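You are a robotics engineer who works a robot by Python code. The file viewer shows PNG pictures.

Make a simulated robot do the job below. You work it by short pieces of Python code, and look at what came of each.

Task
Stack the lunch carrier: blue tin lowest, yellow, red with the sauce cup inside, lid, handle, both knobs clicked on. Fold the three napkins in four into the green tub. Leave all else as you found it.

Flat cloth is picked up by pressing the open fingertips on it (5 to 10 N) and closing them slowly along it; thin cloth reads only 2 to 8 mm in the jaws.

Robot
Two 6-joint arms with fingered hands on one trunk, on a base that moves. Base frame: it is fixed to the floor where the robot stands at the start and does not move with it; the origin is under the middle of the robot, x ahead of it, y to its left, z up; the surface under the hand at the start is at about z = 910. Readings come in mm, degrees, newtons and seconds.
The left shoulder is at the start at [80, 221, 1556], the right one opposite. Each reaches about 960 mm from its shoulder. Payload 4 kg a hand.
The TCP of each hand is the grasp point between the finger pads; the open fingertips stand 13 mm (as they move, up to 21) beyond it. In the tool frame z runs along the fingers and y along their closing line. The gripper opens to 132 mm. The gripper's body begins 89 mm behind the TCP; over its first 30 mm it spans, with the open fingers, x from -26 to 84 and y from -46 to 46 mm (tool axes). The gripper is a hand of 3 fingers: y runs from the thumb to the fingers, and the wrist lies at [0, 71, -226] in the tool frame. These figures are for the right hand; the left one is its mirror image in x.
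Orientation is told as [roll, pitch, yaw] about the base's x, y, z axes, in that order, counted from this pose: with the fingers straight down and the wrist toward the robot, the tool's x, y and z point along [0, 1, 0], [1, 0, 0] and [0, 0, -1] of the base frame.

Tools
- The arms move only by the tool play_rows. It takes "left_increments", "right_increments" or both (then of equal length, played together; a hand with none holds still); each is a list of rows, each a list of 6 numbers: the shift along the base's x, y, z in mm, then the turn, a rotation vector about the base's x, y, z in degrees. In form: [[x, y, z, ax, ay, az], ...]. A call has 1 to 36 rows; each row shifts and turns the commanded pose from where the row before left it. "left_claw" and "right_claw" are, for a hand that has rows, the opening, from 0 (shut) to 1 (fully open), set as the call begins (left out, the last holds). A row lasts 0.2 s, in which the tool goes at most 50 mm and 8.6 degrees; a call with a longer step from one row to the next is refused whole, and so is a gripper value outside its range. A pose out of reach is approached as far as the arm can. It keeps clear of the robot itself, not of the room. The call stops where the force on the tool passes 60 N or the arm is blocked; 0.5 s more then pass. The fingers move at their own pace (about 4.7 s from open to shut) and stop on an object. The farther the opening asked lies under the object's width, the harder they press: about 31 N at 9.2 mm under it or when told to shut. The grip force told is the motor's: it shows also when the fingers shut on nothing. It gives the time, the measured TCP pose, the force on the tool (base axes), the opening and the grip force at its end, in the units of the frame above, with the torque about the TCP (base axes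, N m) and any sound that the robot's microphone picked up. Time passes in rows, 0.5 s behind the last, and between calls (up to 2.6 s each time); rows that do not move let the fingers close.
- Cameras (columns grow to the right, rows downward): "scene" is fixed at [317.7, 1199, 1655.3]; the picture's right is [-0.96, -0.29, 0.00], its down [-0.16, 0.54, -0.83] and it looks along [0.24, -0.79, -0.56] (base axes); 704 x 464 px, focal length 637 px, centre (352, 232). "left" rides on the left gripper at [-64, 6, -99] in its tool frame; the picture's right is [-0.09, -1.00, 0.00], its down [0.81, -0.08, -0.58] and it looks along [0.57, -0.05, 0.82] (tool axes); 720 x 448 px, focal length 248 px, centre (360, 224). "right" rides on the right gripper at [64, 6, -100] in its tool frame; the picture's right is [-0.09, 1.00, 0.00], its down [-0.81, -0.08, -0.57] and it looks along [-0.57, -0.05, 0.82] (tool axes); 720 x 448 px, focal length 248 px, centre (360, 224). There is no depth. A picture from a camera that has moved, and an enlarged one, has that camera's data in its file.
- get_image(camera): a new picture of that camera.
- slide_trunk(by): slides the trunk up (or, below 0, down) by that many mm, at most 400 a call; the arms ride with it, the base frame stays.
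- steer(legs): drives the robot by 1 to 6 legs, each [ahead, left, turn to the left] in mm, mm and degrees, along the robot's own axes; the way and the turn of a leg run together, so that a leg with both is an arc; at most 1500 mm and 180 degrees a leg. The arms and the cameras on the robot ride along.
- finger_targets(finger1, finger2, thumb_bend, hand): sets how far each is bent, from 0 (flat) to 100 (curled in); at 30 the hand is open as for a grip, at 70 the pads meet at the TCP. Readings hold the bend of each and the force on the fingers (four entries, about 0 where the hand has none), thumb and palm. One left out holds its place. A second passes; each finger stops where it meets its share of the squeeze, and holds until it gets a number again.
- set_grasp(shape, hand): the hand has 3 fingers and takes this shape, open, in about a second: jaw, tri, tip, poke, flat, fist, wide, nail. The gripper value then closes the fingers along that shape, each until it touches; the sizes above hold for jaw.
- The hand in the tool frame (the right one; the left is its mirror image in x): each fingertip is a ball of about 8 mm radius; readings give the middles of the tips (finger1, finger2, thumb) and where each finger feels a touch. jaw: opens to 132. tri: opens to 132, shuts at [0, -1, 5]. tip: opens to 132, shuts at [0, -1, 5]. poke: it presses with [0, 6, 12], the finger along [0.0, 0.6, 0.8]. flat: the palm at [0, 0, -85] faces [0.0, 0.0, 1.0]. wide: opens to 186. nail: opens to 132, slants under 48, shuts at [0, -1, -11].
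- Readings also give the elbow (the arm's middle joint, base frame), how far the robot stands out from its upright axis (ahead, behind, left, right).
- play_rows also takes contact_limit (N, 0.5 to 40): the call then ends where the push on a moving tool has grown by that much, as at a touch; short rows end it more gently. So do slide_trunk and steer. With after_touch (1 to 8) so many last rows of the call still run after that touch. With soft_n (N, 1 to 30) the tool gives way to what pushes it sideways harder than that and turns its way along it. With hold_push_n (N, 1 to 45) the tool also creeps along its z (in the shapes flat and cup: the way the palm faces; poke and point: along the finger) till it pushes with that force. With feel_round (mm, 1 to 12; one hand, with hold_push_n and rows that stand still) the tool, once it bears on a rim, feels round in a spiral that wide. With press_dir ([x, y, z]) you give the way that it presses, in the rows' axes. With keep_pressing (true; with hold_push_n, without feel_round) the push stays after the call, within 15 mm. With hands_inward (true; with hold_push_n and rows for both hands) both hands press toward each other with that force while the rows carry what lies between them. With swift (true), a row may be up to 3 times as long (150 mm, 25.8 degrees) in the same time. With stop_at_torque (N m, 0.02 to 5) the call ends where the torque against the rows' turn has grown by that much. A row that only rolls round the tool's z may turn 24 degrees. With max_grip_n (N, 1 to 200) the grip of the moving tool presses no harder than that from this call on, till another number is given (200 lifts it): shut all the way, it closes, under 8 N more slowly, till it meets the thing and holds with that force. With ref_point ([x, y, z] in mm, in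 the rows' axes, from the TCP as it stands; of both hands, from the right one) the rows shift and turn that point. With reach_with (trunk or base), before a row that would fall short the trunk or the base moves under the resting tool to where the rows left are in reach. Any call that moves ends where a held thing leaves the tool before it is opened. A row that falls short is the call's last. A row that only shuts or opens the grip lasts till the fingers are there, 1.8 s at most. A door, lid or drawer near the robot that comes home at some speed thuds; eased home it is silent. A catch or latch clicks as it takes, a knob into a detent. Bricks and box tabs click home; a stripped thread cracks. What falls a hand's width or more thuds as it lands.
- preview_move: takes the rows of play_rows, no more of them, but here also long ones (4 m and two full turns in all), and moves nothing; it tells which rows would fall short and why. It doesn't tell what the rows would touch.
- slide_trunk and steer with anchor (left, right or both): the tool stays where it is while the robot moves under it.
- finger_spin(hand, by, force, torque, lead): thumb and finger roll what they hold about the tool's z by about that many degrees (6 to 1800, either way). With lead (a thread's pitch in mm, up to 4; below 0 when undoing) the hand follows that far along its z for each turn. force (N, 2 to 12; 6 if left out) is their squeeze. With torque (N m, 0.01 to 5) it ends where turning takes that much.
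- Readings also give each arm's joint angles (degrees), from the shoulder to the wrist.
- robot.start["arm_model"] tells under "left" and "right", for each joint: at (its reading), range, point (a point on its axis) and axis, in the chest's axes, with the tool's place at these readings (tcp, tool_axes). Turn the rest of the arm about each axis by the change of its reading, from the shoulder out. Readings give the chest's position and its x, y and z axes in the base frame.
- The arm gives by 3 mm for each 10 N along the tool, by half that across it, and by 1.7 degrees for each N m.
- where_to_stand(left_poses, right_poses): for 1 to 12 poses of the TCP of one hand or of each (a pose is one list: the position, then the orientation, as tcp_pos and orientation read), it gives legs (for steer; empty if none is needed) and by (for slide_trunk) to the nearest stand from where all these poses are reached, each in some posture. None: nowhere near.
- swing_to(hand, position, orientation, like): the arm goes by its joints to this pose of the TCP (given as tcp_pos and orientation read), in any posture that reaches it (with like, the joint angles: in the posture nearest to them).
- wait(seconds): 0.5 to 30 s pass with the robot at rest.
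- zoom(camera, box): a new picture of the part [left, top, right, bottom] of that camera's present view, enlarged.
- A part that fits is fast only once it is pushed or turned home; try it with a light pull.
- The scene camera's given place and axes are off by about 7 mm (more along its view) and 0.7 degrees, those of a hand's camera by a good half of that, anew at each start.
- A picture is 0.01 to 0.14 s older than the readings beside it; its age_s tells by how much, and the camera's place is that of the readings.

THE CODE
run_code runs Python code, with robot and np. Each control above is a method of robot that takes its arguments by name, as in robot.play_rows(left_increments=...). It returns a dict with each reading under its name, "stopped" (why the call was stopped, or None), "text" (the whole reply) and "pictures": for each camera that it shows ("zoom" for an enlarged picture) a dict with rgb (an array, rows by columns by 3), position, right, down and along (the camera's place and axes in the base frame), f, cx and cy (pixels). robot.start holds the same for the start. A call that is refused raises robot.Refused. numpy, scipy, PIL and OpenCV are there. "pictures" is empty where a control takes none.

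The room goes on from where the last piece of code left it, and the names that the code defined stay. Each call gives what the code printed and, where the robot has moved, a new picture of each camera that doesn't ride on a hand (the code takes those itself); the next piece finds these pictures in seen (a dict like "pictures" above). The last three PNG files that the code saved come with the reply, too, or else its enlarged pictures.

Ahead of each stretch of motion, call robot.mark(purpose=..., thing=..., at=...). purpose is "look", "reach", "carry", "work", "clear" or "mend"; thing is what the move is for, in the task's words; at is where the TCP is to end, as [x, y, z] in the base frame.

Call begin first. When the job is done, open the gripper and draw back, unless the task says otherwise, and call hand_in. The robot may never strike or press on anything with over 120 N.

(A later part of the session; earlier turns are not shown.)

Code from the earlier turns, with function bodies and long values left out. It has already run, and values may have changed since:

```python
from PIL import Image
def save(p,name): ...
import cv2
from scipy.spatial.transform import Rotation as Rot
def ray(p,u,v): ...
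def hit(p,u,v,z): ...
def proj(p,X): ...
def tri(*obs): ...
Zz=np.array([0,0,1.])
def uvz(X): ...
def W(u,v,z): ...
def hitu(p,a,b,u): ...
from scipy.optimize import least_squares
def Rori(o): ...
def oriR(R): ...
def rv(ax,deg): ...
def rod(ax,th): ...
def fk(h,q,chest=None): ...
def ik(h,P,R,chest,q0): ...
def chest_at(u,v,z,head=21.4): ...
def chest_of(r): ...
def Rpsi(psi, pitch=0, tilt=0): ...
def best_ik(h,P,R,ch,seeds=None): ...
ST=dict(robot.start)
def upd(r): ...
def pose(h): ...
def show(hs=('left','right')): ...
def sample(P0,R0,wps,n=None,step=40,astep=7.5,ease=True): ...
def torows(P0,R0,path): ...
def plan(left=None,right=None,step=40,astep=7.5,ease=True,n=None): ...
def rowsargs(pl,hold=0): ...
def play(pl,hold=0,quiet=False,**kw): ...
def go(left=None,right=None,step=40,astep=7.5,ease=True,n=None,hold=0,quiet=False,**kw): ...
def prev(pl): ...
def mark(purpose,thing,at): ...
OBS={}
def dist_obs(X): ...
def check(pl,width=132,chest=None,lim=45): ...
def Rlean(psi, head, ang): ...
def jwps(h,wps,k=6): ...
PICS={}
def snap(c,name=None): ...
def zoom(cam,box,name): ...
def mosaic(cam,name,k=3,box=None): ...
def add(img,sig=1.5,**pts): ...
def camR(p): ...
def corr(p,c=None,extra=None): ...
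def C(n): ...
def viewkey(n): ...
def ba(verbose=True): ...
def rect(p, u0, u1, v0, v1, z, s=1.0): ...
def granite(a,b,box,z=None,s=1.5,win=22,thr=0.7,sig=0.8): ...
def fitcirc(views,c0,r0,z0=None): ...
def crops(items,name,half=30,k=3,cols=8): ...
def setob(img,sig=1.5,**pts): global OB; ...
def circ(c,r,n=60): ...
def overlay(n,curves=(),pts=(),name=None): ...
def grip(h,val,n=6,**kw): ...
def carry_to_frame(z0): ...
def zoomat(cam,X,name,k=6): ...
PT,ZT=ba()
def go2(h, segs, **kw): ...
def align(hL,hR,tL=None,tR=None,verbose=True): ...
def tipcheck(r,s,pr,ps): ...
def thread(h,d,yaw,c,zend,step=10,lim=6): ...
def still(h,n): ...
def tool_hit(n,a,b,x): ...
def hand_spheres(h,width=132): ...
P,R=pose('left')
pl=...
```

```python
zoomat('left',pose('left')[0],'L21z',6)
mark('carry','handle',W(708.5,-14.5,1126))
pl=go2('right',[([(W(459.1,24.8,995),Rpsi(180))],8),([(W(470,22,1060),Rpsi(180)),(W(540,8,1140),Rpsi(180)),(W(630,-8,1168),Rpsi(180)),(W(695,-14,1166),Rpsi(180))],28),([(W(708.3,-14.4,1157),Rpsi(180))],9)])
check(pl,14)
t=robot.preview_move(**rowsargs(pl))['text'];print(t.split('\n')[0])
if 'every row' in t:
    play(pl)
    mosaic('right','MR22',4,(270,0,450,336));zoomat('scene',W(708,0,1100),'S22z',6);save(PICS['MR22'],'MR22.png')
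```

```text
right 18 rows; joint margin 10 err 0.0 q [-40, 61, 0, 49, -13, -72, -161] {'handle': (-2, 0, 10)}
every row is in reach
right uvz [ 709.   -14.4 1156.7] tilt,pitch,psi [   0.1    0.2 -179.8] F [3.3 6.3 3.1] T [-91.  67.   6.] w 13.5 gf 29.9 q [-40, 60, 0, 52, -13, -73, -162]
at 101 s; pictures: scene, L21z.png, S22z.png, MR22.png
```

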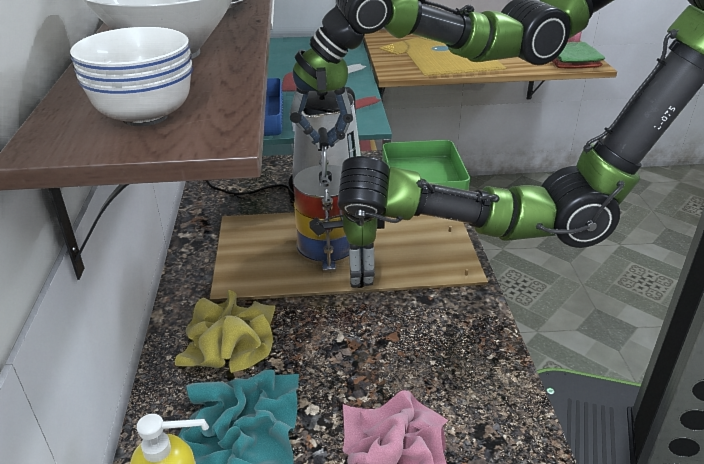

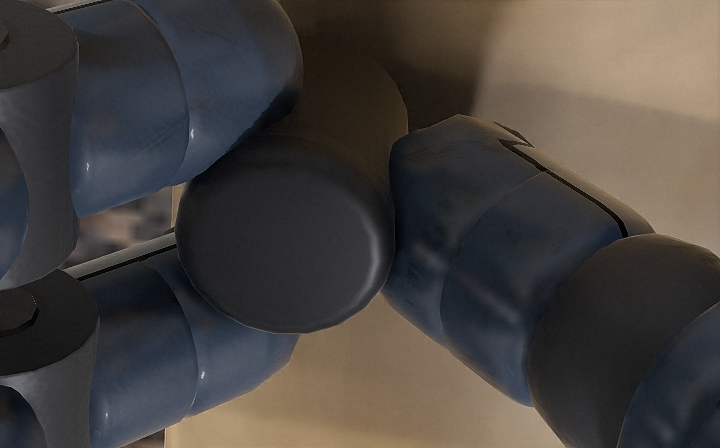

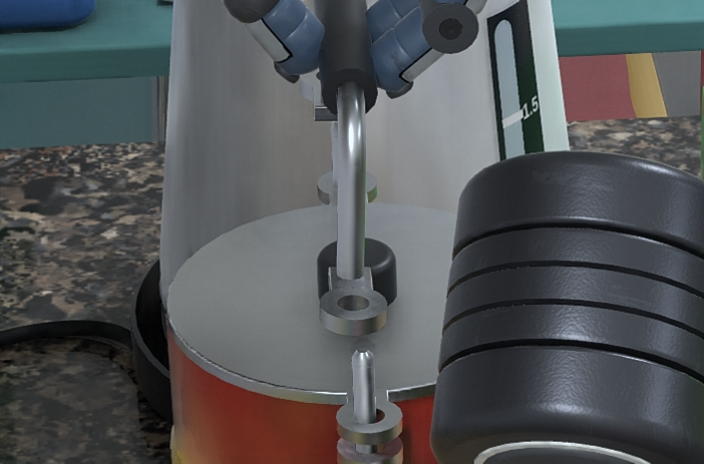

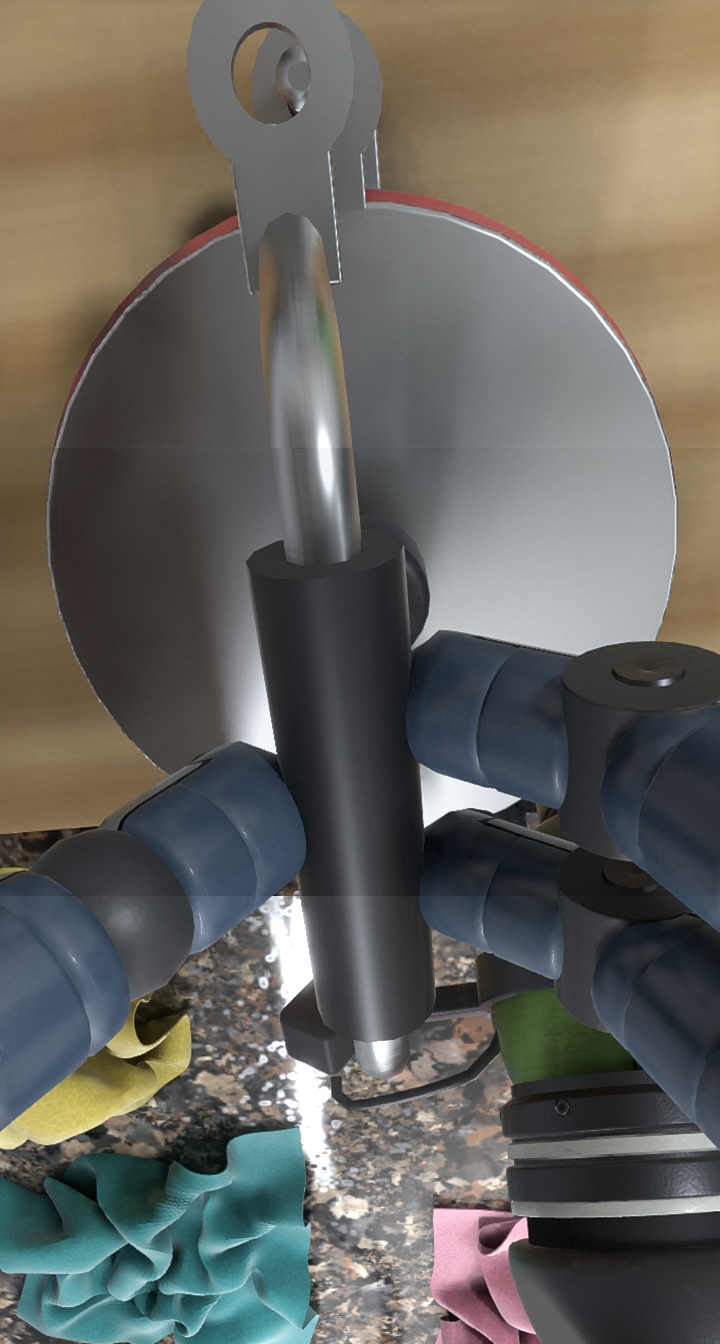

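```python
m=C('MR22');s=C('S22z')
tR=hit(m,299,76,1091.7);tL=hit(s,363,352,1091.7);print('tips',uvz(tR),uvz(tL))
hR=hit(m,271.5,73,1105.8);hL=hit(s,353,302,1105.8);print('eyes',uvz(hR),uvz(hL))
print('before lift',uvz(hit(C('R21'),340,16,922.5))-uvz(PICS['R21']['tool'][0]),'now',uvz(hR-pose('right')[0]))
print('bar',uvz(hit(m,326,558,1151.7)),uvz(hit(m,376,1022,1151.7)))
kb=C('L21z')
P,R=pose('left')
print('knob top in tool',[R.T@(hit(kb,283,245,z)-P) for z in(941,942,943)],'bottom edge',[R.T@(hit(kb,a,b,918)-P) for a,b in[(408,125),(375,62)]])
```

```text
tips [ 709.   -85.3 1091.7] [ 707.7   56.  1091.7]
eyes [ 711.6  -84.8 1105.8] [ 709.9   51.9 1105.8]
before lift [  1.3 -70.9 -50.9] now [  2.6 -70.4 -50.9]
bar [ 708.7  -42.6 1151.7] [ 709.    21.1 1151.7]
knob top in tool [array([-0.1,  6.5, -4.7]), array([-0.7,  6.5, -5.7]), array([-1.4,  6.6, -6.7])] bottom edge [array([ 0.3, -4.9, 18.3]), array([-5.8, -1.1, 18.3])]
at 101 s; pictures: none, as the robot has not moved
```

```python
P,R=pose('right');P2=P+W(-2.4,-0.4,0);R2=rv(Zz,-0.1)@R
play(plan(right=[(P2-Zz*4,R2),(P2-Zz*15,R2),(np.r_[P2[:2],1120],R2)],step=4.5,ease=False),contact_limit=4)
zoomat('scene',W(708,0,1090),'S23z',6);snap('right','R23')
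```

```text
STOPPED stopped in row 9 (right hand): the force on the tool changed by as much as was asked; the commanded pose now lies on the row's line, as far along as the tool got
right uvz [ 707.   -15.3 1124.2] tilt,pitch,psi [   0.1    0.2 -179.8] F [ 0.1 -0.9  1.6] T [15.  6.  3.] w 13.5 gf 30.2 q [-40, 57, 0, 51, -13, -70, -161]
at 104 s; pictures: scene, S23z.png, R23.png
```

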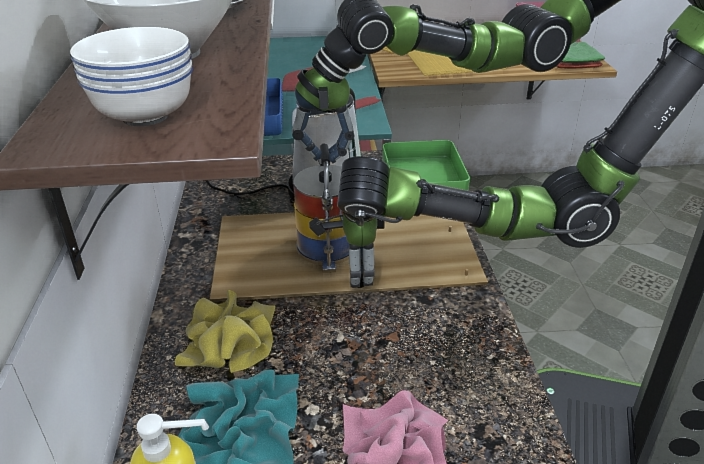

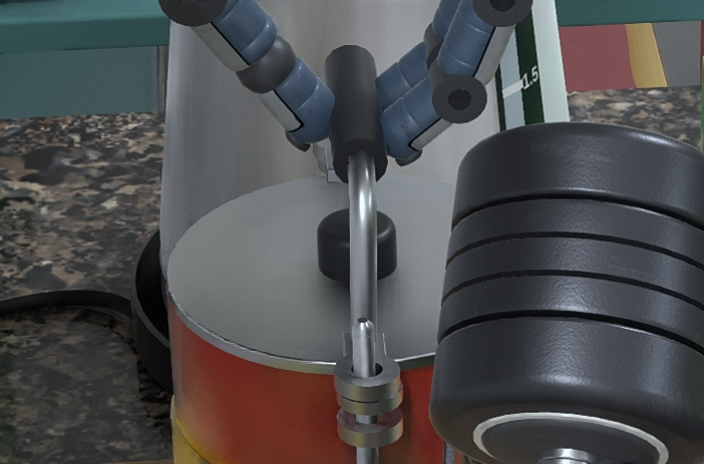

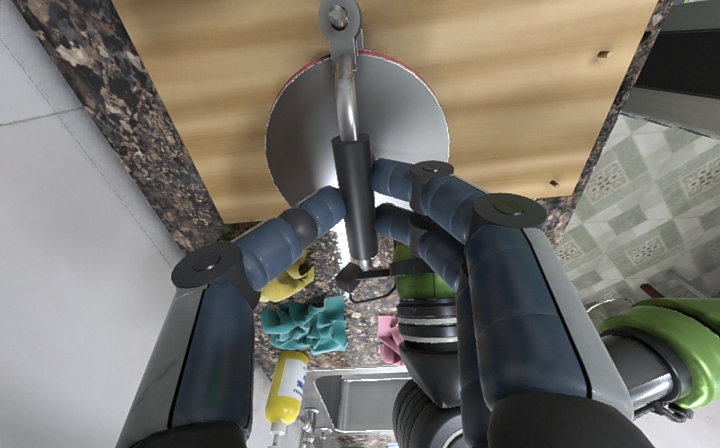

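```python
OBS['handle']=('box',(701,-68,1070),(716,40,1127))
def Rtx(R,deg): return R@rv([1,0,0],deg)   # turn about the tool's own x
Rk=Rtx(Rpsi(180),-5)
print('thumb z - finger z',(Rk@np.array([0,-12,3.1]))[2]-(Rk@np.array([0,12,5.4]))[2])
mark('clear','handle',W(700,-20,1150))
P,R=pose('right')
play({'right':still('right',3)+sample(P,R,[(P+Zz*14,R),(W(700,-20,1152),R)],None,14)},right_claw=0.28)
RL=Rtx(Rpsi(140),-4)
print('left tool z',uvz(RL[:,2])*100,'y',uvz(RL[:,1])*100)
pl=plan(left=[(W(652,108,960),Rpsi(90)),(W(642,120,1010),Rpsi(100)),(W(650,115,1085),Rpsi(124)),(W(685,80,1126),Rpsi(138)),(W(704,60,1126),RL),(W(709.5,54,1120),RL)],
        right=[(W(620,-60,1150),Rpsi(180)),(W(510,-105,1080),Rpsi(180)),(W(468,-115,1010),Rk),(W(464.7,-115.6,968),Rk)],step=22,astep=6)
check({'left':pl['left']},8);check({'right':pl['right']},37);prev(pl)
```

```text
thumb z - finger z 0.19950997966721928
right uvz [ 699.1  -20.  1151.6] tilt,pitch,psi [   0.1    0.2 -179.8] F [ 0.3 -0.8 -0.5] T [13.  5.  0.] w 37.0 gf 0.0 q [-40, 57, 0, 56, -12, -75, -162]
left tool z [ -5.3   4.5 -99.8] y [-76.4  64.1   7. ]
left 18 rows; joint margin 9 err 0.0 q [12, 33, 0, 98, 17, -98, 157] {'rodL': (17, 17, 10), 'handle': (-2, 17, 10), 'counter': (20, 0, 10), 'tins': (20, 0, 12), 'lugL': (19, 0, 15)}
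right 18 rows; joint margin 4 err 0.0 q [-37, 11, 0, 103, -9, -81, -166] {'handle': (11, 1, 10), 'counter': (41, 17, 10)}
every row is in reach
left fingertips at the last pose, as now bent (base frame): [[632.0, 325.0, 1116.0], [626.0, 301.0, 1117.0], [650.0, 306.0, 1115.0]]
right fingertips at the last pose, as now bent (base frame): [[455.0, 41.0, 966.0], [446.0, 63.0, 966.0], [500.0, 71.0, 962.0]]
at 106 s; pictures: scene
```

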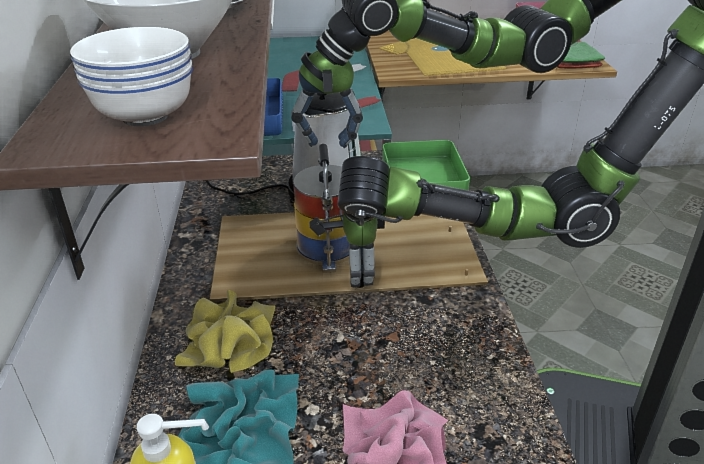

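```python
mark('carry','knobs',W(709.5,54,1120))
play(pl)
zoomat('left',pose('left')[0]+Zz*-10,'L24z',5);zoomat('scene',W(708,56,1105),'S24z',6)
snap('right','R24');overlay('R24',[circ(PT['knobR'],8.5)],[pose('right')[0]])
print(ST.get('left_touch'),ST['left_fingertips'])
```

```text
left uvz [ 709.6   54.3 1119.7] tilt,pitch,psi [ -0.3  -3.9 140.2] F [ 0.3 -0.4 -0.3] T [ 6.  3. -1.] w 7.0 gf 20.5 q [12, 32, 0, 99, 17, -98, 157]
right uvz [ 464.3 -115.7  968.6] tilt,pitch,psi [ -0.3  -5.2 179.7] F [ 0.4 -0.1 -0.4] T [ 4.  6. -2.] w 37.0 gf 0.0 q [-37, 11, 0, 104, -9, -81, -165]
[[-6.7, 9.8, 4.6], [6.0, 10.1, 3.3], [-0.6, -4.1, 3.9]] [[-12.1, 13.2, 5.3], [12.4, 11.7, 4.4], [-1.0, -10.2, 3.5]]
at 110 s; pictures: scene, L24z.png, S24z.png, R24.png
```

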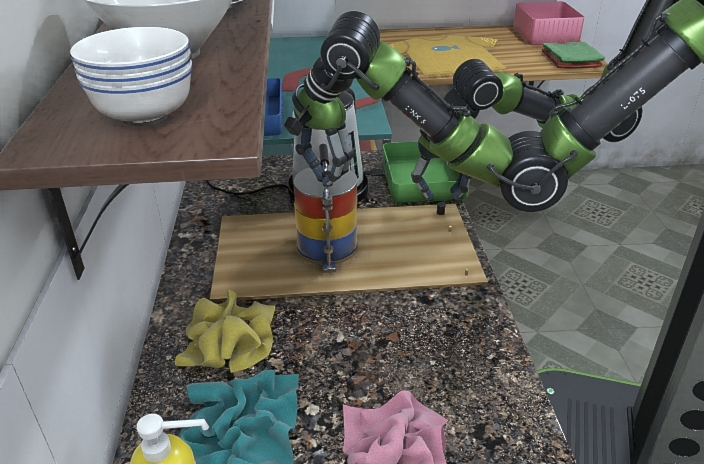

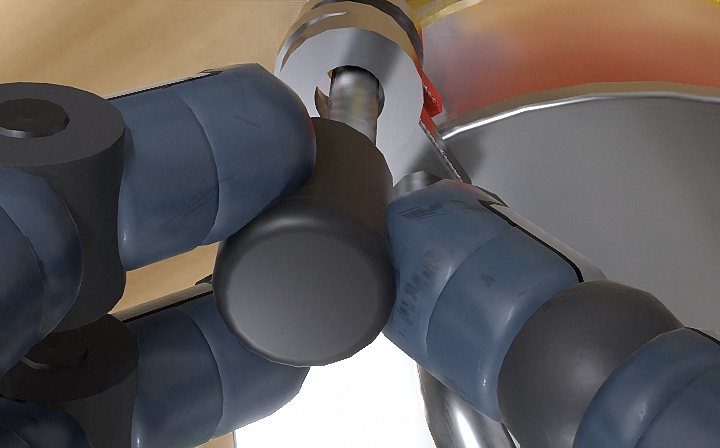

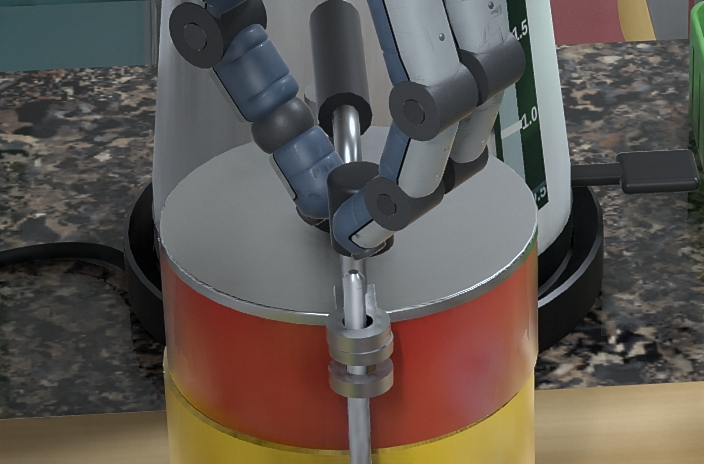

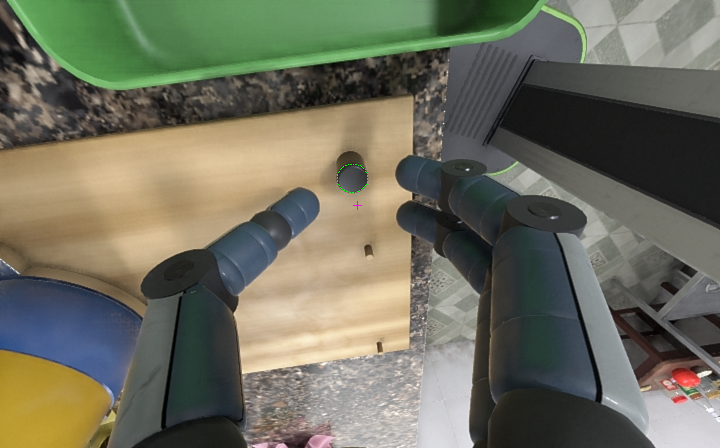

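```python
def fitknob(T0,top,bot,side,L=24,r0=8.5):
    def unpack(x):
        ax=np.array([x[3],x[4],1.]);ax/=np.linalg.norm(ax);return x[:3],ax,x[5]
    def res(x):
        T,ax,r=unpack(x);B=T-ax*L;out=[]
        for p,a,b in top: out+=list((proj(p,T)-[a,b])/2)
        for p,a,b in bot:
            o,d=ray(p,a,b);X=o+d*((B-o)@ax)/(d@ax);out.append((np.linalg.norm(X-B)-r)/0.2)
        for p,a,b in side:
            o,d=ray(p,a,b);n=np.cross(d,ax);n/=np.linalg.norm(n);out.append((abs((T-o)@n)-r)/0.2)
        out+=[(r-r0)/0.3,x[3]/0.2,x[4]/0.2]
        return out
    s=least_squares(res,np.r_[T0,0,0,r0]);T,ax,r=unpack(s.x)
    print('top',uvz(T),'bottom',uvz(T-ax*L),'axis deg',np.degrees(uvz(ax))[:2],'r',round(r,2),np.round(s.fun,1));return T,ax,r
def knobcurves(T,ax,r,L=24):
    e1=np.cross(ax,[1,0,0]);e1/=np.linalg.norm(e1);e2=np.cross(ax,e1);a=np.linspace(0,2*np.pi,90)[:,None]
    c=r*(np.cos(a)*e1+np.sin(a)*e2);return [T+c*0.8,T-ax*1.7+c,T-ax*L+c]
l=C('L24z');s=C('S24z')
T,ax,r=fitknob(pose('left')[0]+Zz*5,[(l,301,298),(s,354,176)],[(l,322,117),(l,360,127),(l,385,155),(s,345,256),(s,372,254)],[(l,213,283),(l,393,270),(l,393,190),(s,329,182),(s,331,240),(s,379,176)])
overlay('L24z',knobcurves(T,ax,r)+[np.linspace(PT['rodL'],PT['rodL']-Zz*19,20)],name='o1');overlay('S24z',knobcurves(T,ax,r),[PT['rodL']],name='o2')
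print(uvz(hit(s,354,272,1091.7)))
```

```text
top [ 706.7   58.5 1126.8] bottom [ 706.7   57.6 1102.8] axis deg [-0.1  2.2] r 7.71 [ 0.4 -1.8 -0.  -3.   0.8  1.2  0.1 -0.1 -0.4  2.5  3.2  0.2 -3.  -2.5 -3.7 -2.6 -0.1  0.2]
[ 707.7   55.2 1091.7]
at 110 s; pictures: o1.png, o2.png
```

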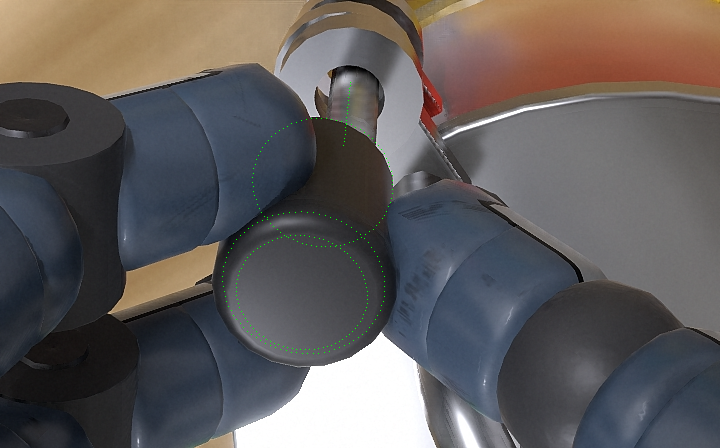

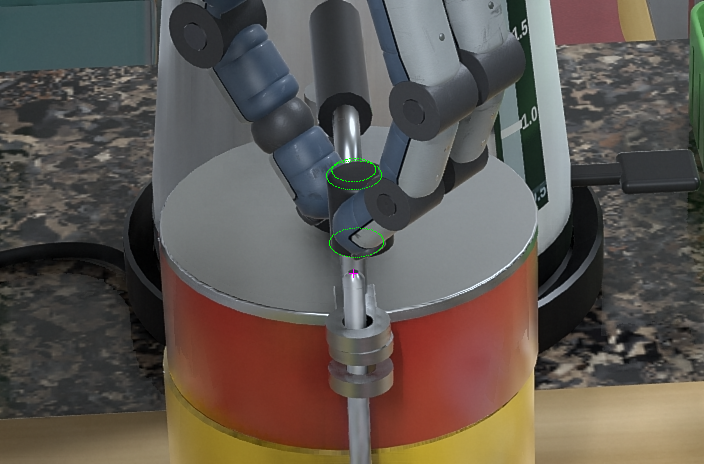

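```python
T,ax,r=fitknob(pose('left')[0]+Zz*5,[(l,301,298)],[(l,322,117),(l,360,127),(l,385,155),(s,345,256),(s,372,255)],[(l,213,283),(l,393,270),(l,393,190),(s,329,182),(s,331,240)])
overlay('L24z',knobcurves(T,ax,r)+[np.linspace(PT['rodL'],PT['rodL']-Zz*19,20)],name='o1');overlay('S24z',knobcurves(T,ax,r),[PT['rodL']],name='o2')
a=np.array(Image.open('o1.png'))[40:400,180:440];b=cv2.resize(np.array(Image.open('o2.png'))[150:300,290:420],None,fx=2.4,fy=2.4,interpolation=cv2.INTER_CUBIC);c2=cv2.resize(PICS['S24z']['rgb'][150:300,290:420],None,fx=2.4,fy=2.4,interpolation=cv2.INTER_CUBIC)
import os;os.remove('o1.png');os.remove('o2.png')
Image.fromarray(np.hstack([a,b,c2])).save('o3.png')
```

```text
top [ 706.1   58.  1126.7] bottom [ 706.2   57.6 1102.7] axis deg [-0.1  1.1] r 8.16 [-0.5  1.3  0.5  1.5  0.4 -0.2 -0.9  0.6  2.1  0.  -2.6 -2.1 -1.1 -0.   0.1]
at 110 s; pictures: o3.png
```

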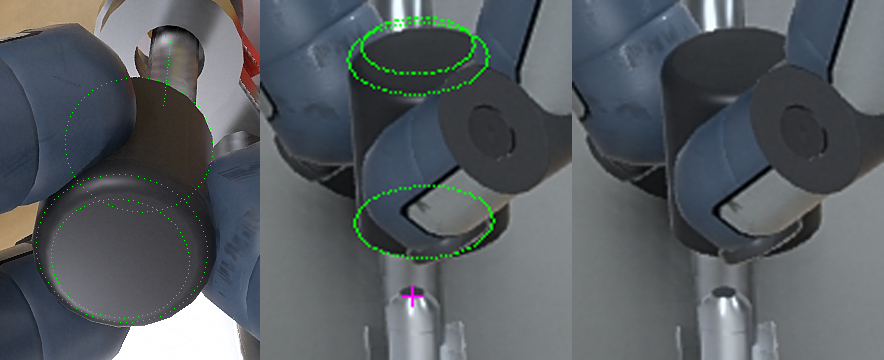

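```python
for L in (21,22,23):
    T,ax,r=fitknob(pose('left')[0]+Zz*5,[(l,301,298),(s,358.5,175)],[(l,322,117),(l,360,127),(l,385,155),(s,345,255),(s,383,252.5)],[(l,213,283),(l,393,270),(l,393,190),(s,328,182),(s,331,240),(s,394.5,238)],L=L,r0=9)
```

```text
top [ 705.1   56.6 1123.8] bottom [ 705.2   57.8 1102.8] axis deg [-0.1 -3.4] r 9.01 [ 0.7  0.8  0.4  0.3 -0.2  2.   1.2 -0.4 -0.4 -1.2 -0.8  0.5 -0.6 -1.4  1.5  0.   0.1 -0.3]
top [ 705.4   57.  1124.8] bottom [ 705.2   57.7 1102.8] axis deg [ 0.5 -1.8] r 8.94 [ 0.3  1.6 -0.  -0.9  0.1  2.3  1.4 -1.4 -0.3 -1.5 -0.6  0.5 -1.4 -1.2  1.9 -0.2  0.1 -0.1]
top [ 705.7   57.4 1125.8] bottom [ 705.2   57.5 1102.8] axis deg [ 1.2 -0.3] r 8.87 [-0.1  2.2 -0.5 -2.1  0.5  2.6  1.5 -2.3 -0.2 -1.8 -0.4  0.4 -2.1 -0.9  2.3 -0.4  0.1  0. ]
at 110 s; pictures: none, as the robot has not moved
```

```python
mark('work','knobs',W(712,52.7,1091))
P,R=pose('left');P2=P+W(2.6,-1.6,0)
play(plan(left=[(P2-Zz*3,R),(P2-Zz*10,R),(P2-Zz*31,R)],step=3.5,ease=False),contact_limit=6)
print('went down',P[2]-pose('left')[0][2]);print(ST.get('left_touch'),ST['left_fingertips'])
zoomat('left',pose('left')[0]+Zz*-10,'L25z',5);zoomat('scene',W(708,56,1095),'S25z',6)
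```

```text
STOPPED stopped in row 10 (left hand): the force on the tool changed by as much as was asked; the commanded pose now lies on the row's line, as far along as the tool got
  >> heard: snap
left uvz [ 712.    52.1 1092.8] tilt,pitch,psi [ -0.3  -3.8 140.1] F [-0.6 -0.9  0.9] T [-4.  4.  0.] w 7.5 gf 30.2 q [12, 30, 0, 97, 17, -94, 156]
went down 26.90000000000009
[[-8.4, 9.7, 4.0], [7.2, 8.7, 4.4], [-1.4, -3.8, 4.6]] [[-11.2, 12.2, 4.2], [12.0, 9.7, 4.1], [-0.2, -9.0, 2.8]]
at 113 s; pictures: scene, L25z.png, S25z.png
```

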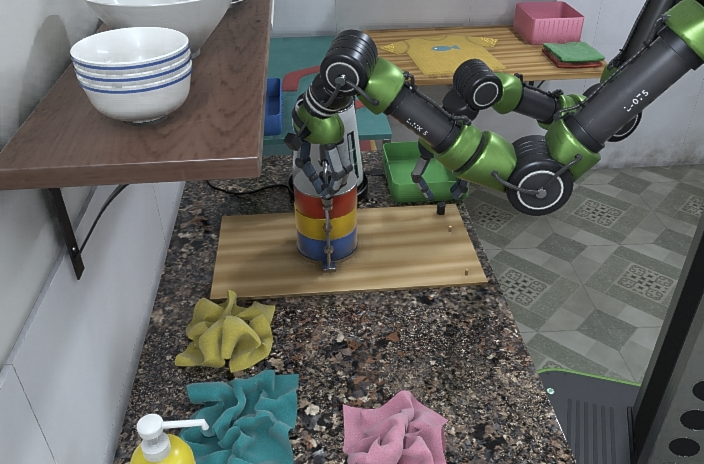

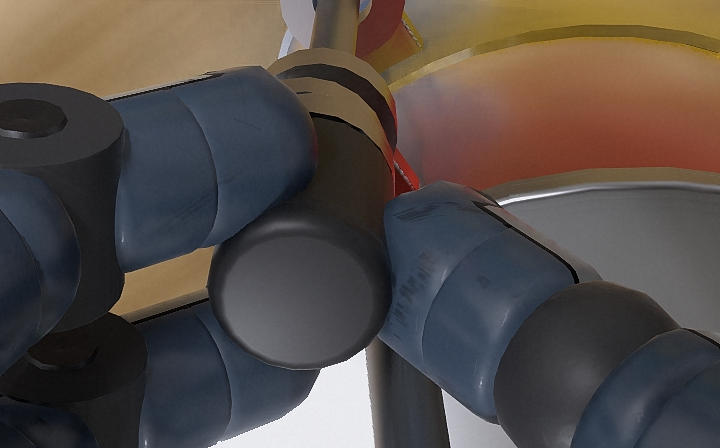

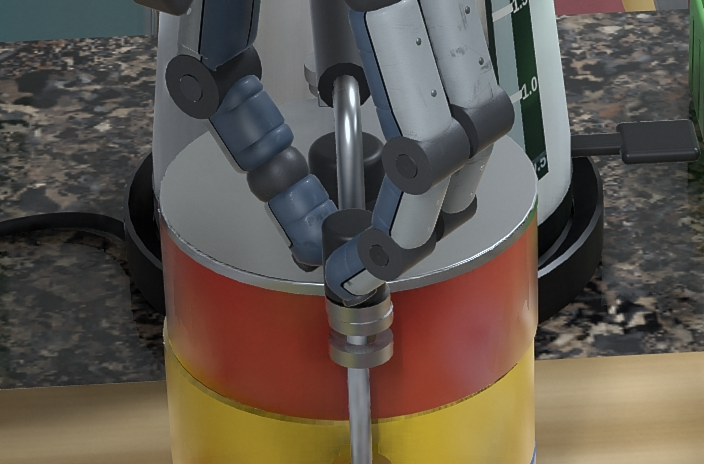

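```python
P,R=pose('left')
r=upd(robot.play_rows(left_increments=[[0,0,0.7,0,0,0]]*5,contact_limit=3));show(['left']);print('rose',pose('left')[0][2]-P[2])
zoomat('scene',W(708,56,1095),'S26z',6)
```

```text
STOPPED stopped in row 4 (left hand): the force on the tool changed by as much as was asked; the commanded pose now lies on the row's line, as far along as the tool got
left uvz [ 712.5   52.5 1093. ] tilt,pitch,psi [ -0.3  -3.8 140.1] F [-1.2 -1.4 -0.7] T [-5. -8.  0.] w 7.5 gf 30.0 q [12, 30, 0, 97, 17, -94, 156]
rose 0.20000000000004547
at 115 s; pictures: scene, S26z.png
```

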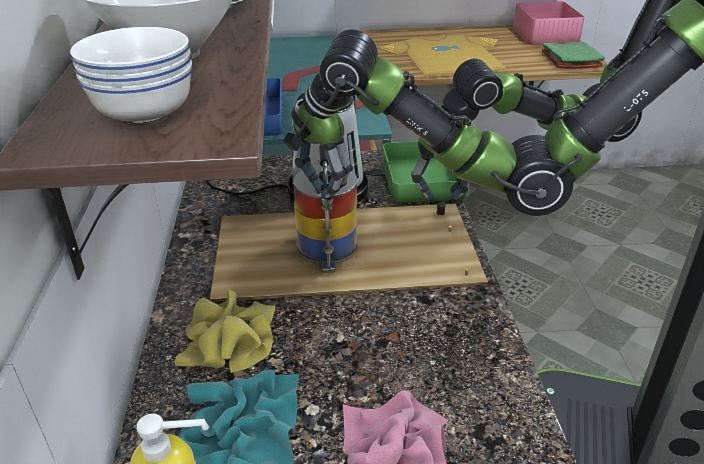

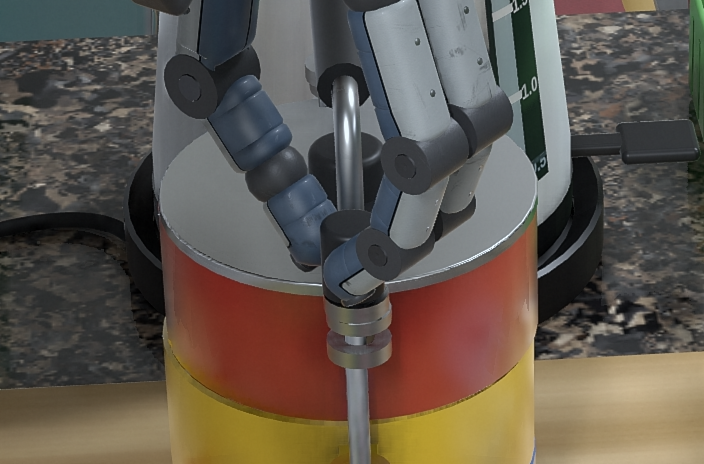

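```python
mark('clear','knobs',W(620,190,1140))
P,R=pose('left');PR,RR_=pose('right')
pl={'left':still('left',3)+sample(P,R,[(P+Zz*22,R),(P+W(-10,15,42),R),(W(660,130,1145),Rlean(128,0,6)),(W(620,200,1140),Rlean(110,0,15))],None,25)}
n=len(pl['left']);pl['right']=still('right',n-5)+sample(PR,RR_,[(W(464.9,-115.6,936.3),Rk)],5)
check({'left':pl['left']},30)
play(pl,left_claw=0.22)
mark('reach','knobs',W(464.9,-115.6,936.3))
grip('right',0,3,max_grip_n=25);print(ST.get('right_touch'),ST['right_fingertips'])
zoomat('right',pose('right')[0]+Zz*-10,'R27z',5);zoomat('scene',W(708,0,1090),'S27z',6)
```

```text
left 13 rows; joint margin 3 err 0.0 q [35, 18, 0, 124, 47, -112, 122] {'rodL': (9, 0, 0), 'handle': (2, 4, 10), 'tins': (7, 0, 10), 'lugL': (21, 2, 5), 'lidk': (36, 2, 10)}
left uvz [ 619.7  199.8 1139.8] tilt,pitch,psi [-13.9   5.1 109.5] F [-1.2  0.5 -0.3] T [ -6. -20.   0.] w 30.2 gf 0.2 q [35, 18, 0, 124, 48, -112, 122]
right uvz [ 465.4 -116.   936.6] tilt,pitch,psi [  -0.2   -4.9 -179.8] F [-0.2  0.5  0.1] T [-7. -2.  0.] w 37.0 gf 0.1 q [-37, 10, 0, 100, -9, -76, -165]
right uvz [ 464.6 -115.4  935.8] tilt,pitch,psi [  -0.2   -4.9 -179.8] F [-0.2 -0.1 -0.4] T [ 4. -3. -2.] w 11.0 gf 24.9 q [-37, 9, 0, 100, -9, -76, -165]
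[[7.6, 13.8, 3.9], [-7.1, 10.8, 4.1], [-1.5, -1.8, 3.2]] [[12.5, 13.7, 3.8], [-11.4, 13.8, 4.2], [0.4, -8.0, 1.7]]
at 121 s; pictures: scene, R27z.png, S27z.png
```

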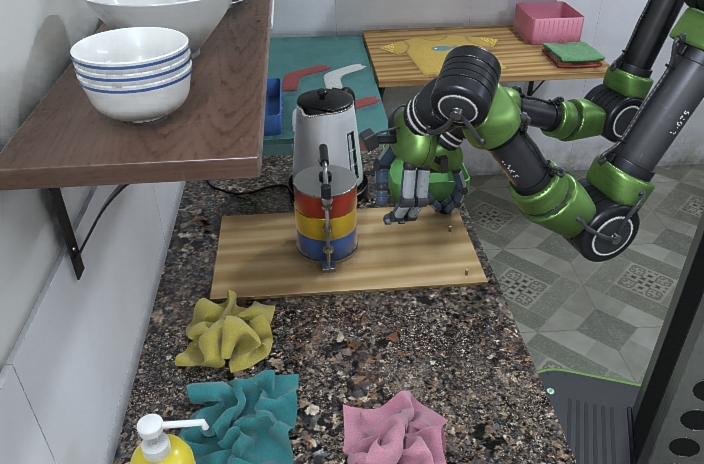

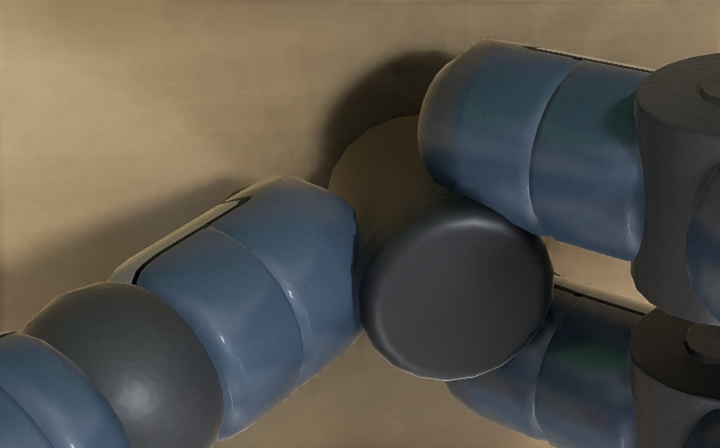

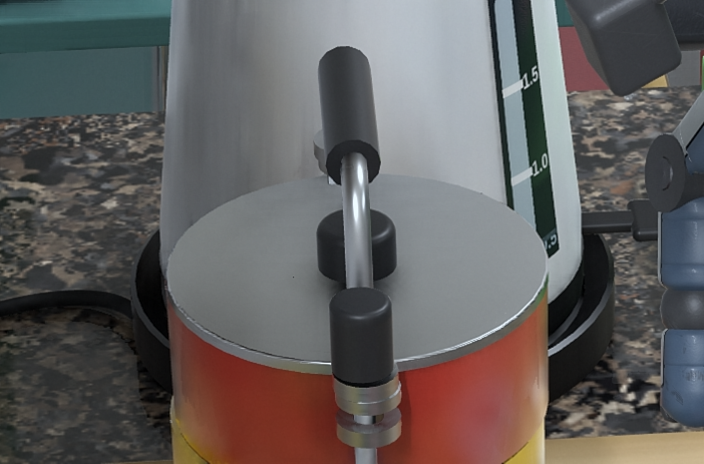

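```python
def fitknob1(p,top,bot,side,zb,L=22,r=9):
    def un(x):
        ax=np.array([x[3],x[4],1.]);ax/=np.linalg.norm(ax);return x[:3],ax
    def res(x):
        B,ax=un(x);T=B+ax*L;out=list((proj(p,T)-top)/3)
        for a,b in bot:
            o,d=ray(p,a,b);X=o+d*((B-o)@ax)/(d@ax);out.append((np.linalg.norm(X-B)-r)/0.2)
        for a,b in side:
            o,d=ray(p,a,b);n=np.cross(d,ax);n/=np.linalg.norm(n);out.append((abs((T-o)@n)-r)/0.2)
        return out+[(B[2]-zb)/0.7,x[3]/0.15,x[4]/0.15]
    s=least_squares(res,np.r_[p['tool'][0]-Zz*18,0,0]);B,ax=un(s.x)
    P,R=p['tool'];print('bottom',uvz(B),'axis deg',np.degrees(uvz(ax))[:2],'tool',R.T@(B-P),np.degrees(R.T@ax)[:2],np.round(s.fun,1));return B,ax
B,ax=fitknob1(C('R27z'),(452,304),[(329,185),(350,146),(385,124),(417,116)],[(359,300),(552,275)],918.2)
P,R=pose('right');Bt=R.T@(B-P);at=R.T@ax
def upright(R,at):
    a=R@at;c=np.cross(a,Zz);return Rot.from_rotvec(c/np.linalg.norm(c)*np.arcsin(np.linalg.norm(c))).as_matrix()@R
Rt=upright(Rpsi(182),at);Pt=W(708.9,-85.3,1101)-Rt@Bt
print(uvz(Pt),uvz(Rt[:,2])*100)
pl=go2('right',[([(P+Zz*20,R)],10),([(W(480,-112,1020),R),(W(560,-100,1110),Rt),(W(660,-92,1130),Rt),(Pt+W(-12,-1,7),Rt)],28),([(Pt,Rt)],8)])
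OBS['handle']=('box',(701,-60,1070),(716,32,1127))
check(pl,11);prev(pl)
```

```text
bottom [ 458.5 -113.2  917.4] axis deg [-3.7 -0.1] tool [-2.2  4.6 18.9] [-0.1  8.6] [ 1.5  0.3  0.8  0.5 -0.6 -0.2 -3.  -1.1 -1.1 -0.4 -0.2]
[ 716.3  -87.2 1119. ] [-14.9  -0.3 -98.9]
right 18 rows; joint margin 2 err 0.0 q [-33, 66, 0, 32, -5, -68, -169] {'kettle': (36, 17, 16), 'rodR': (17, 17, 0), 'handle': (7, 17, 0), 'counter': (16, 0, 10), 'tins': (36, 17, 10), 'lugR': (42, 17, 10)}
every row is in reach
right fingertips at the last pose, as now bent (base frame): [[691.0, 164.0, 1118.0], [682.0, 186.0, 1117.0], [707.0, 184.0, 1116.0]]
at 121 s; pictures: scene
```

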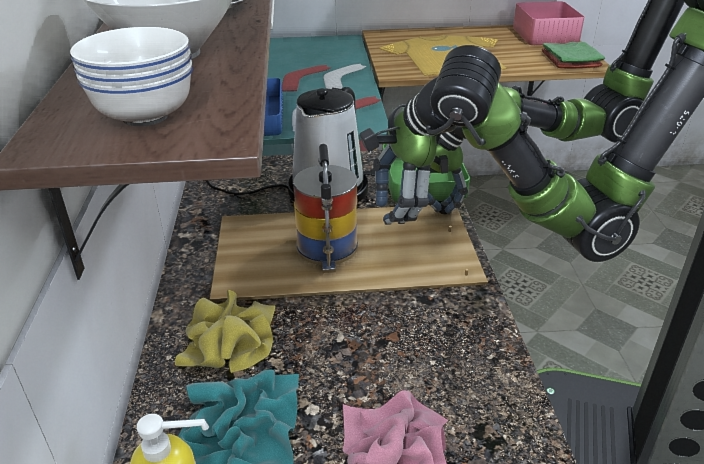

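```python
B,ax=fitknob1(C('R27z'),(452,304),[(329,185),(350,146),(385,124),(417,116)],[(359,300),(552,275)],918.2,L=24,r=8.9)
Bt=R.T@(B-P);at=R.T@ax;Bt[0]=-0.5;at[0]=0
Rt=upright(Rpsi(182),at);Pt=W(708.9,-85.3,1102)-Rt@Bt
pl=go2('right',[([(P+Zz*20,R)],10),([(W(480,-112,1020),R),(W(560,-100,1110),Rt),(W(660,-92,1130),Rt),(Pt+W(-12,-1,7),Rt)],28),([(Pt,Rt)],8)])
check(pl,11)
mark('carry','knobs',Pt)
play(pl);print(ST.get('right_touch'),ST['right_fingertips'])
zoomat('right',pose('right')[0]+Zz*-20,'R28z',5);zoomat('scene',W(708,-85,1105),'S28z',6)
```

```text
bottom [ 458.5 -113.   917.3] axis deg [-3.  -3.2] tool [-2.3  4.5 19. ] [2.9 7.9] [ 1.5  0.5  0.9  0.4 -0.8 -0.1 -3.3 -1.4 -1.3 -0.2 -0.5]
right 18 rows; joint margin 2 err 0.0 q [-34, 65, 0, 35, -6, -69, -169] {'kettle': (38, 17, 16), 'rodR': (19, 17, 10), 'handle': (5, 17, 0), 'counter': (16, 0, 10), 'tins': (37, 17, 10), 'lugR': (43, 17, 10)}
right uvz [ 717.2  -85.3 1120. ] tilt,pitch,psi [   0.1   -8.1 -178.2] F [-0.9  0.  -0.7] T [ -2. -15.   0.] w 11.0 gf 24.8 q [-34, 64, 0, 38, -6, -70, -169]
[[7.0, 12.5, 5.0], [-7.2, 12.2, 3.7], [-1.1, -2.5, 2.8]] [[12.5, 13.7, 3.8], [-11.4, 13.8, 4.2], [0.4, -8.0, 1.7]]
at 125 s; pictures: scene, R28z.png, S28z.png
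```

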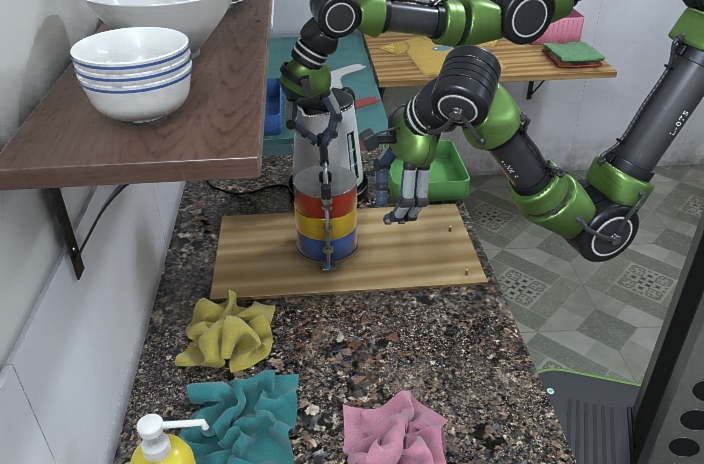

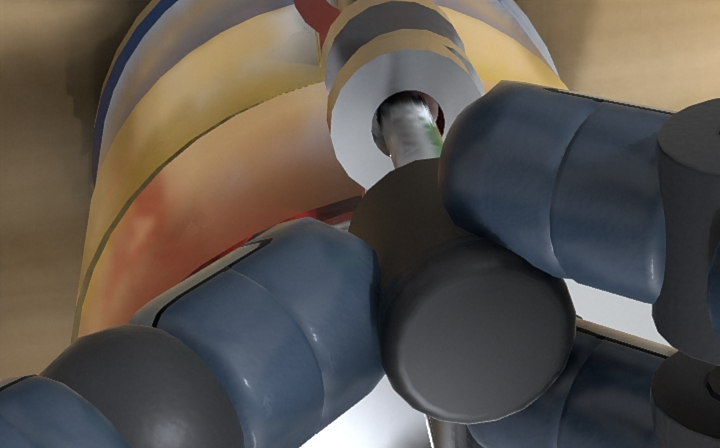

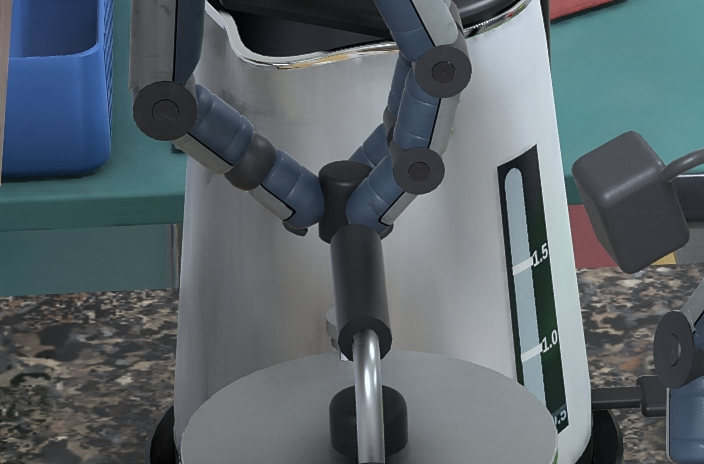

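```python
l=C('R28z');s=C('S28z')
T,ax,r=fitknob(pose('right')[0]+Zz*5,[(l,476,346),(s,346.5,172)],[(l,350,228),(l,372,189),(l,405,166),(l,437,157),(s,326,241)],[(l,381,345),(l,575,320),(s,319,180),(s,318,230)],L=24,r0=8.9)
rodc=[circ(W(709,-85.3,z),3,24) for z in (1073.5,1080,1088)]
overlay('R28z',knobcurves(T,ax,r)+rodc+[circ(W(709,-85.3,1073.5),9,60)],name='o1');overlay('S28z',knobcurves(T,ax,r),[PT['rodR']],name='o2')
a=np.array(Image.open('o1.png'))[30:440,310:600];b=cv2.resize(np.array(Image.open('o2.png'))[130:294,290:420],None,fx=2.5,fy=2.5,interpolation=cv2.INTER_CUBIC)
os.remove('o1.png');os.remove('o2.png')
Image.fromarray(np.hstack([a,b])).save('o3.png')
```

```text
top [ 709.6  -83.8 1124.3] bottom [ 710.3  -83.2 1100.3] axis deg [-1.7 -1.5] r 8.3 [ 2.2 -0.5 -1.3  3.4  1.1 -0.6 -0.5  1.2 -0.4  0.8 -0.  -2.7 -0.1 -2.  -0.1 -0.2]
at 125 s; pictures: o3.png
```

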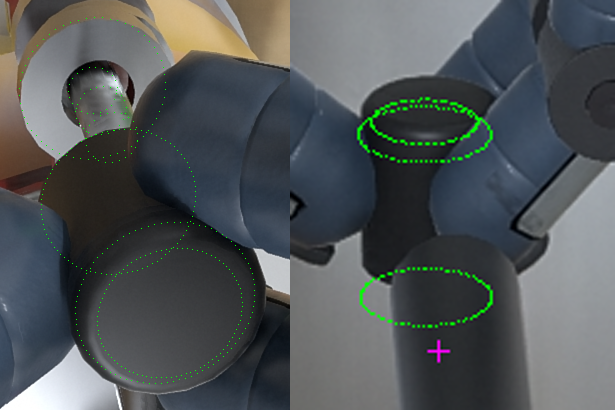

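```python
for L in (22,23,24):
    T,ax,r=fitknob(W(709.6,-85.5,1127),[(l,476,346),(s,346,171)],[(l,350,228),(l,372,189),(l,405,166),(l,437,157),(s,332,244)],[(l,381,345),(l,575,320),(s,318.5,180),(s,318.5,230)],L=L,r0=8.9)
T,ax,r=fitknob(W(709.6,-85.5,1127),[(l,476,346),(s,346,171)],[(l,350,228),(l,372,189),(l,405,166),(l,437,157),(s,332,244)],[(l,381,345),(l,575,320),(s,318.5,180),(s,318.5,230)],L=23,r0=8.9)
overlay('R28z',knobcurves(T,ax,r,23)+rodc,name='o1');overlay('S28z',knobcurves(T,ax,r,23),[PT['rodR']],name='o2')
a=np.array(Image.open('o1.png'))[30:440,310:600];b=cv2.resize(np.array(Image.open('o2.png'))[130:294,290:420],None,fx=2.5,fy=2.5,interpolation=cv2.INTER_CUBIC)
os.remove('o1.png');os.remove('o2.png')
Image.fromarray(np.hstack([a,b])).save('o3.png')
```

```text
top [ 709.9  -85.2 1126.5] bottom [ 710.5  -85.6 1104.6] axis deg [-1.5  1. ] r 8.08 [ 2.5 -0.2 -1.9 -0.4  2.3  0.  -0.7  0.1 -0.5  1.4  0.5 -3.1 -1.8 -2.7 -0.2  0. ]
top [ 710.1  -85.7 1127.4] bottom [ 710.6  -85.5 1104.4] axis deg [-1.2 -0.4] r 7.98 [ 2.6 -0.1 -2.2 -1.9  2.4 -0.1 -0.8  0.2 -0.7  1.5  0.4 -3.4 -1.6 -3.1 -0.1 -0.1]
top [ 710.2  -86.2 1128.2] bottom [ 710.6  -85.5 1104.2] axis deg [-1.  -1.8] r 7.89 [ 2.6  0.  -2.5 -3.4  2.4 -0.2 -0.9  0.3 -0.9  1.7  0.4 -3.6 -1.4 -3.4 -0.  -0.2]
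top [ 710.1  -85.7 1127.4] bottom [ 710.6  -85.5 1104.4] axis deg [-1.2 -0.4] r 7.98 [ 2.6 -0.1 -2.2 -1.9  2.4 -0.1 -0.8  0.2 -0.7  1.5  0.4 -3.4 -1.6 -3.1 -0.1 -0.1]
at 125 s; pictures: o3.png
```

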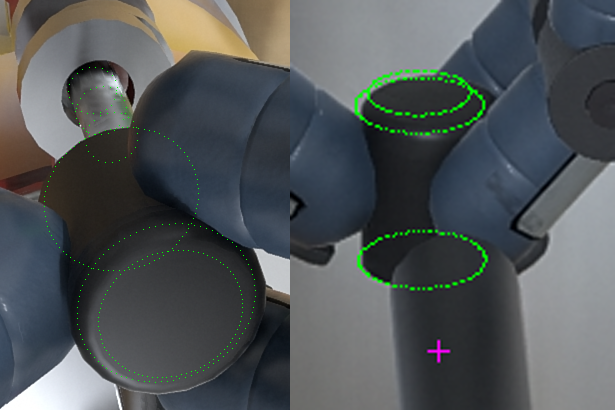

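```python
P,R=pose('right');P2=P+W(-0.3,0,0)
mark('work','knobs',P2-Zz*29)
play(plan(right=[(P2-Zz*3,R),(P2-Zz*10,R),(P2-Zz*33,R)],step=3.5,ease=False),contact_limit=6)
print('went down',P[2]-pose('right')[0][2]);print(ST.get('right_touch'),ST['right_fingertips'])
if 'snap' in ST['text']:
    P,R=pose('right')
    r=upd(robot.play_rows(right_increments=[[0,0,0.7,0,0,0]]*5,contact_limit=3));show(['right']);print('rose',pose('right')[0][2]-P[2])
zoomat('right',pose('right')[0]+Zz*-20,'R29z',5);zoomat('scene',W(708,-50,1095),'S29z',6)
```

```text
STOPPED stopped in row 10 (right hand): the force on the tool changed by as much as was asked; the commanded pose now lies on the row's line, as far along as the tool got
  >> heard: snap
right uvz [ 716.6  -85.7 1091.8] tilt,pitch,psi [   0.2   -8.2 -178.2] F [-1.  -0.1  0.6] T [-8. 14. -2.] w 11.2 gf 25.1 q [-34, 64, 0, 34, -6, -66, -169]
went down 28.200000000000045
[[7.0, 12.4, 4.6], [-6.9, 11.9, 4.8], [-0.9, -1.2, 3.3]] [[12.5, 13.7, 3.8], [-11.4, 13.8, 4.2], [0.1, -7.6, 2.2]]
STOPPED stopped in row 5 (right hand): the force on the tool changed by as much as was asked; the commanded pose now lies on the row's line, as far along as the tool got
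right uvz [ 717.   -85.7 1091.9] tilt,pitch,psi [   0.2   -8.1 -178.2] F [-0.4 -0.8 -0.5] T [-7.  6.  0.] w 11.0 gf 25.2 q [-34, 63, 0, 35, -6, -66, -169]
rose 0.10000000000013642
at 129 s; pictures: scene, R29z.png, S29z.png
```

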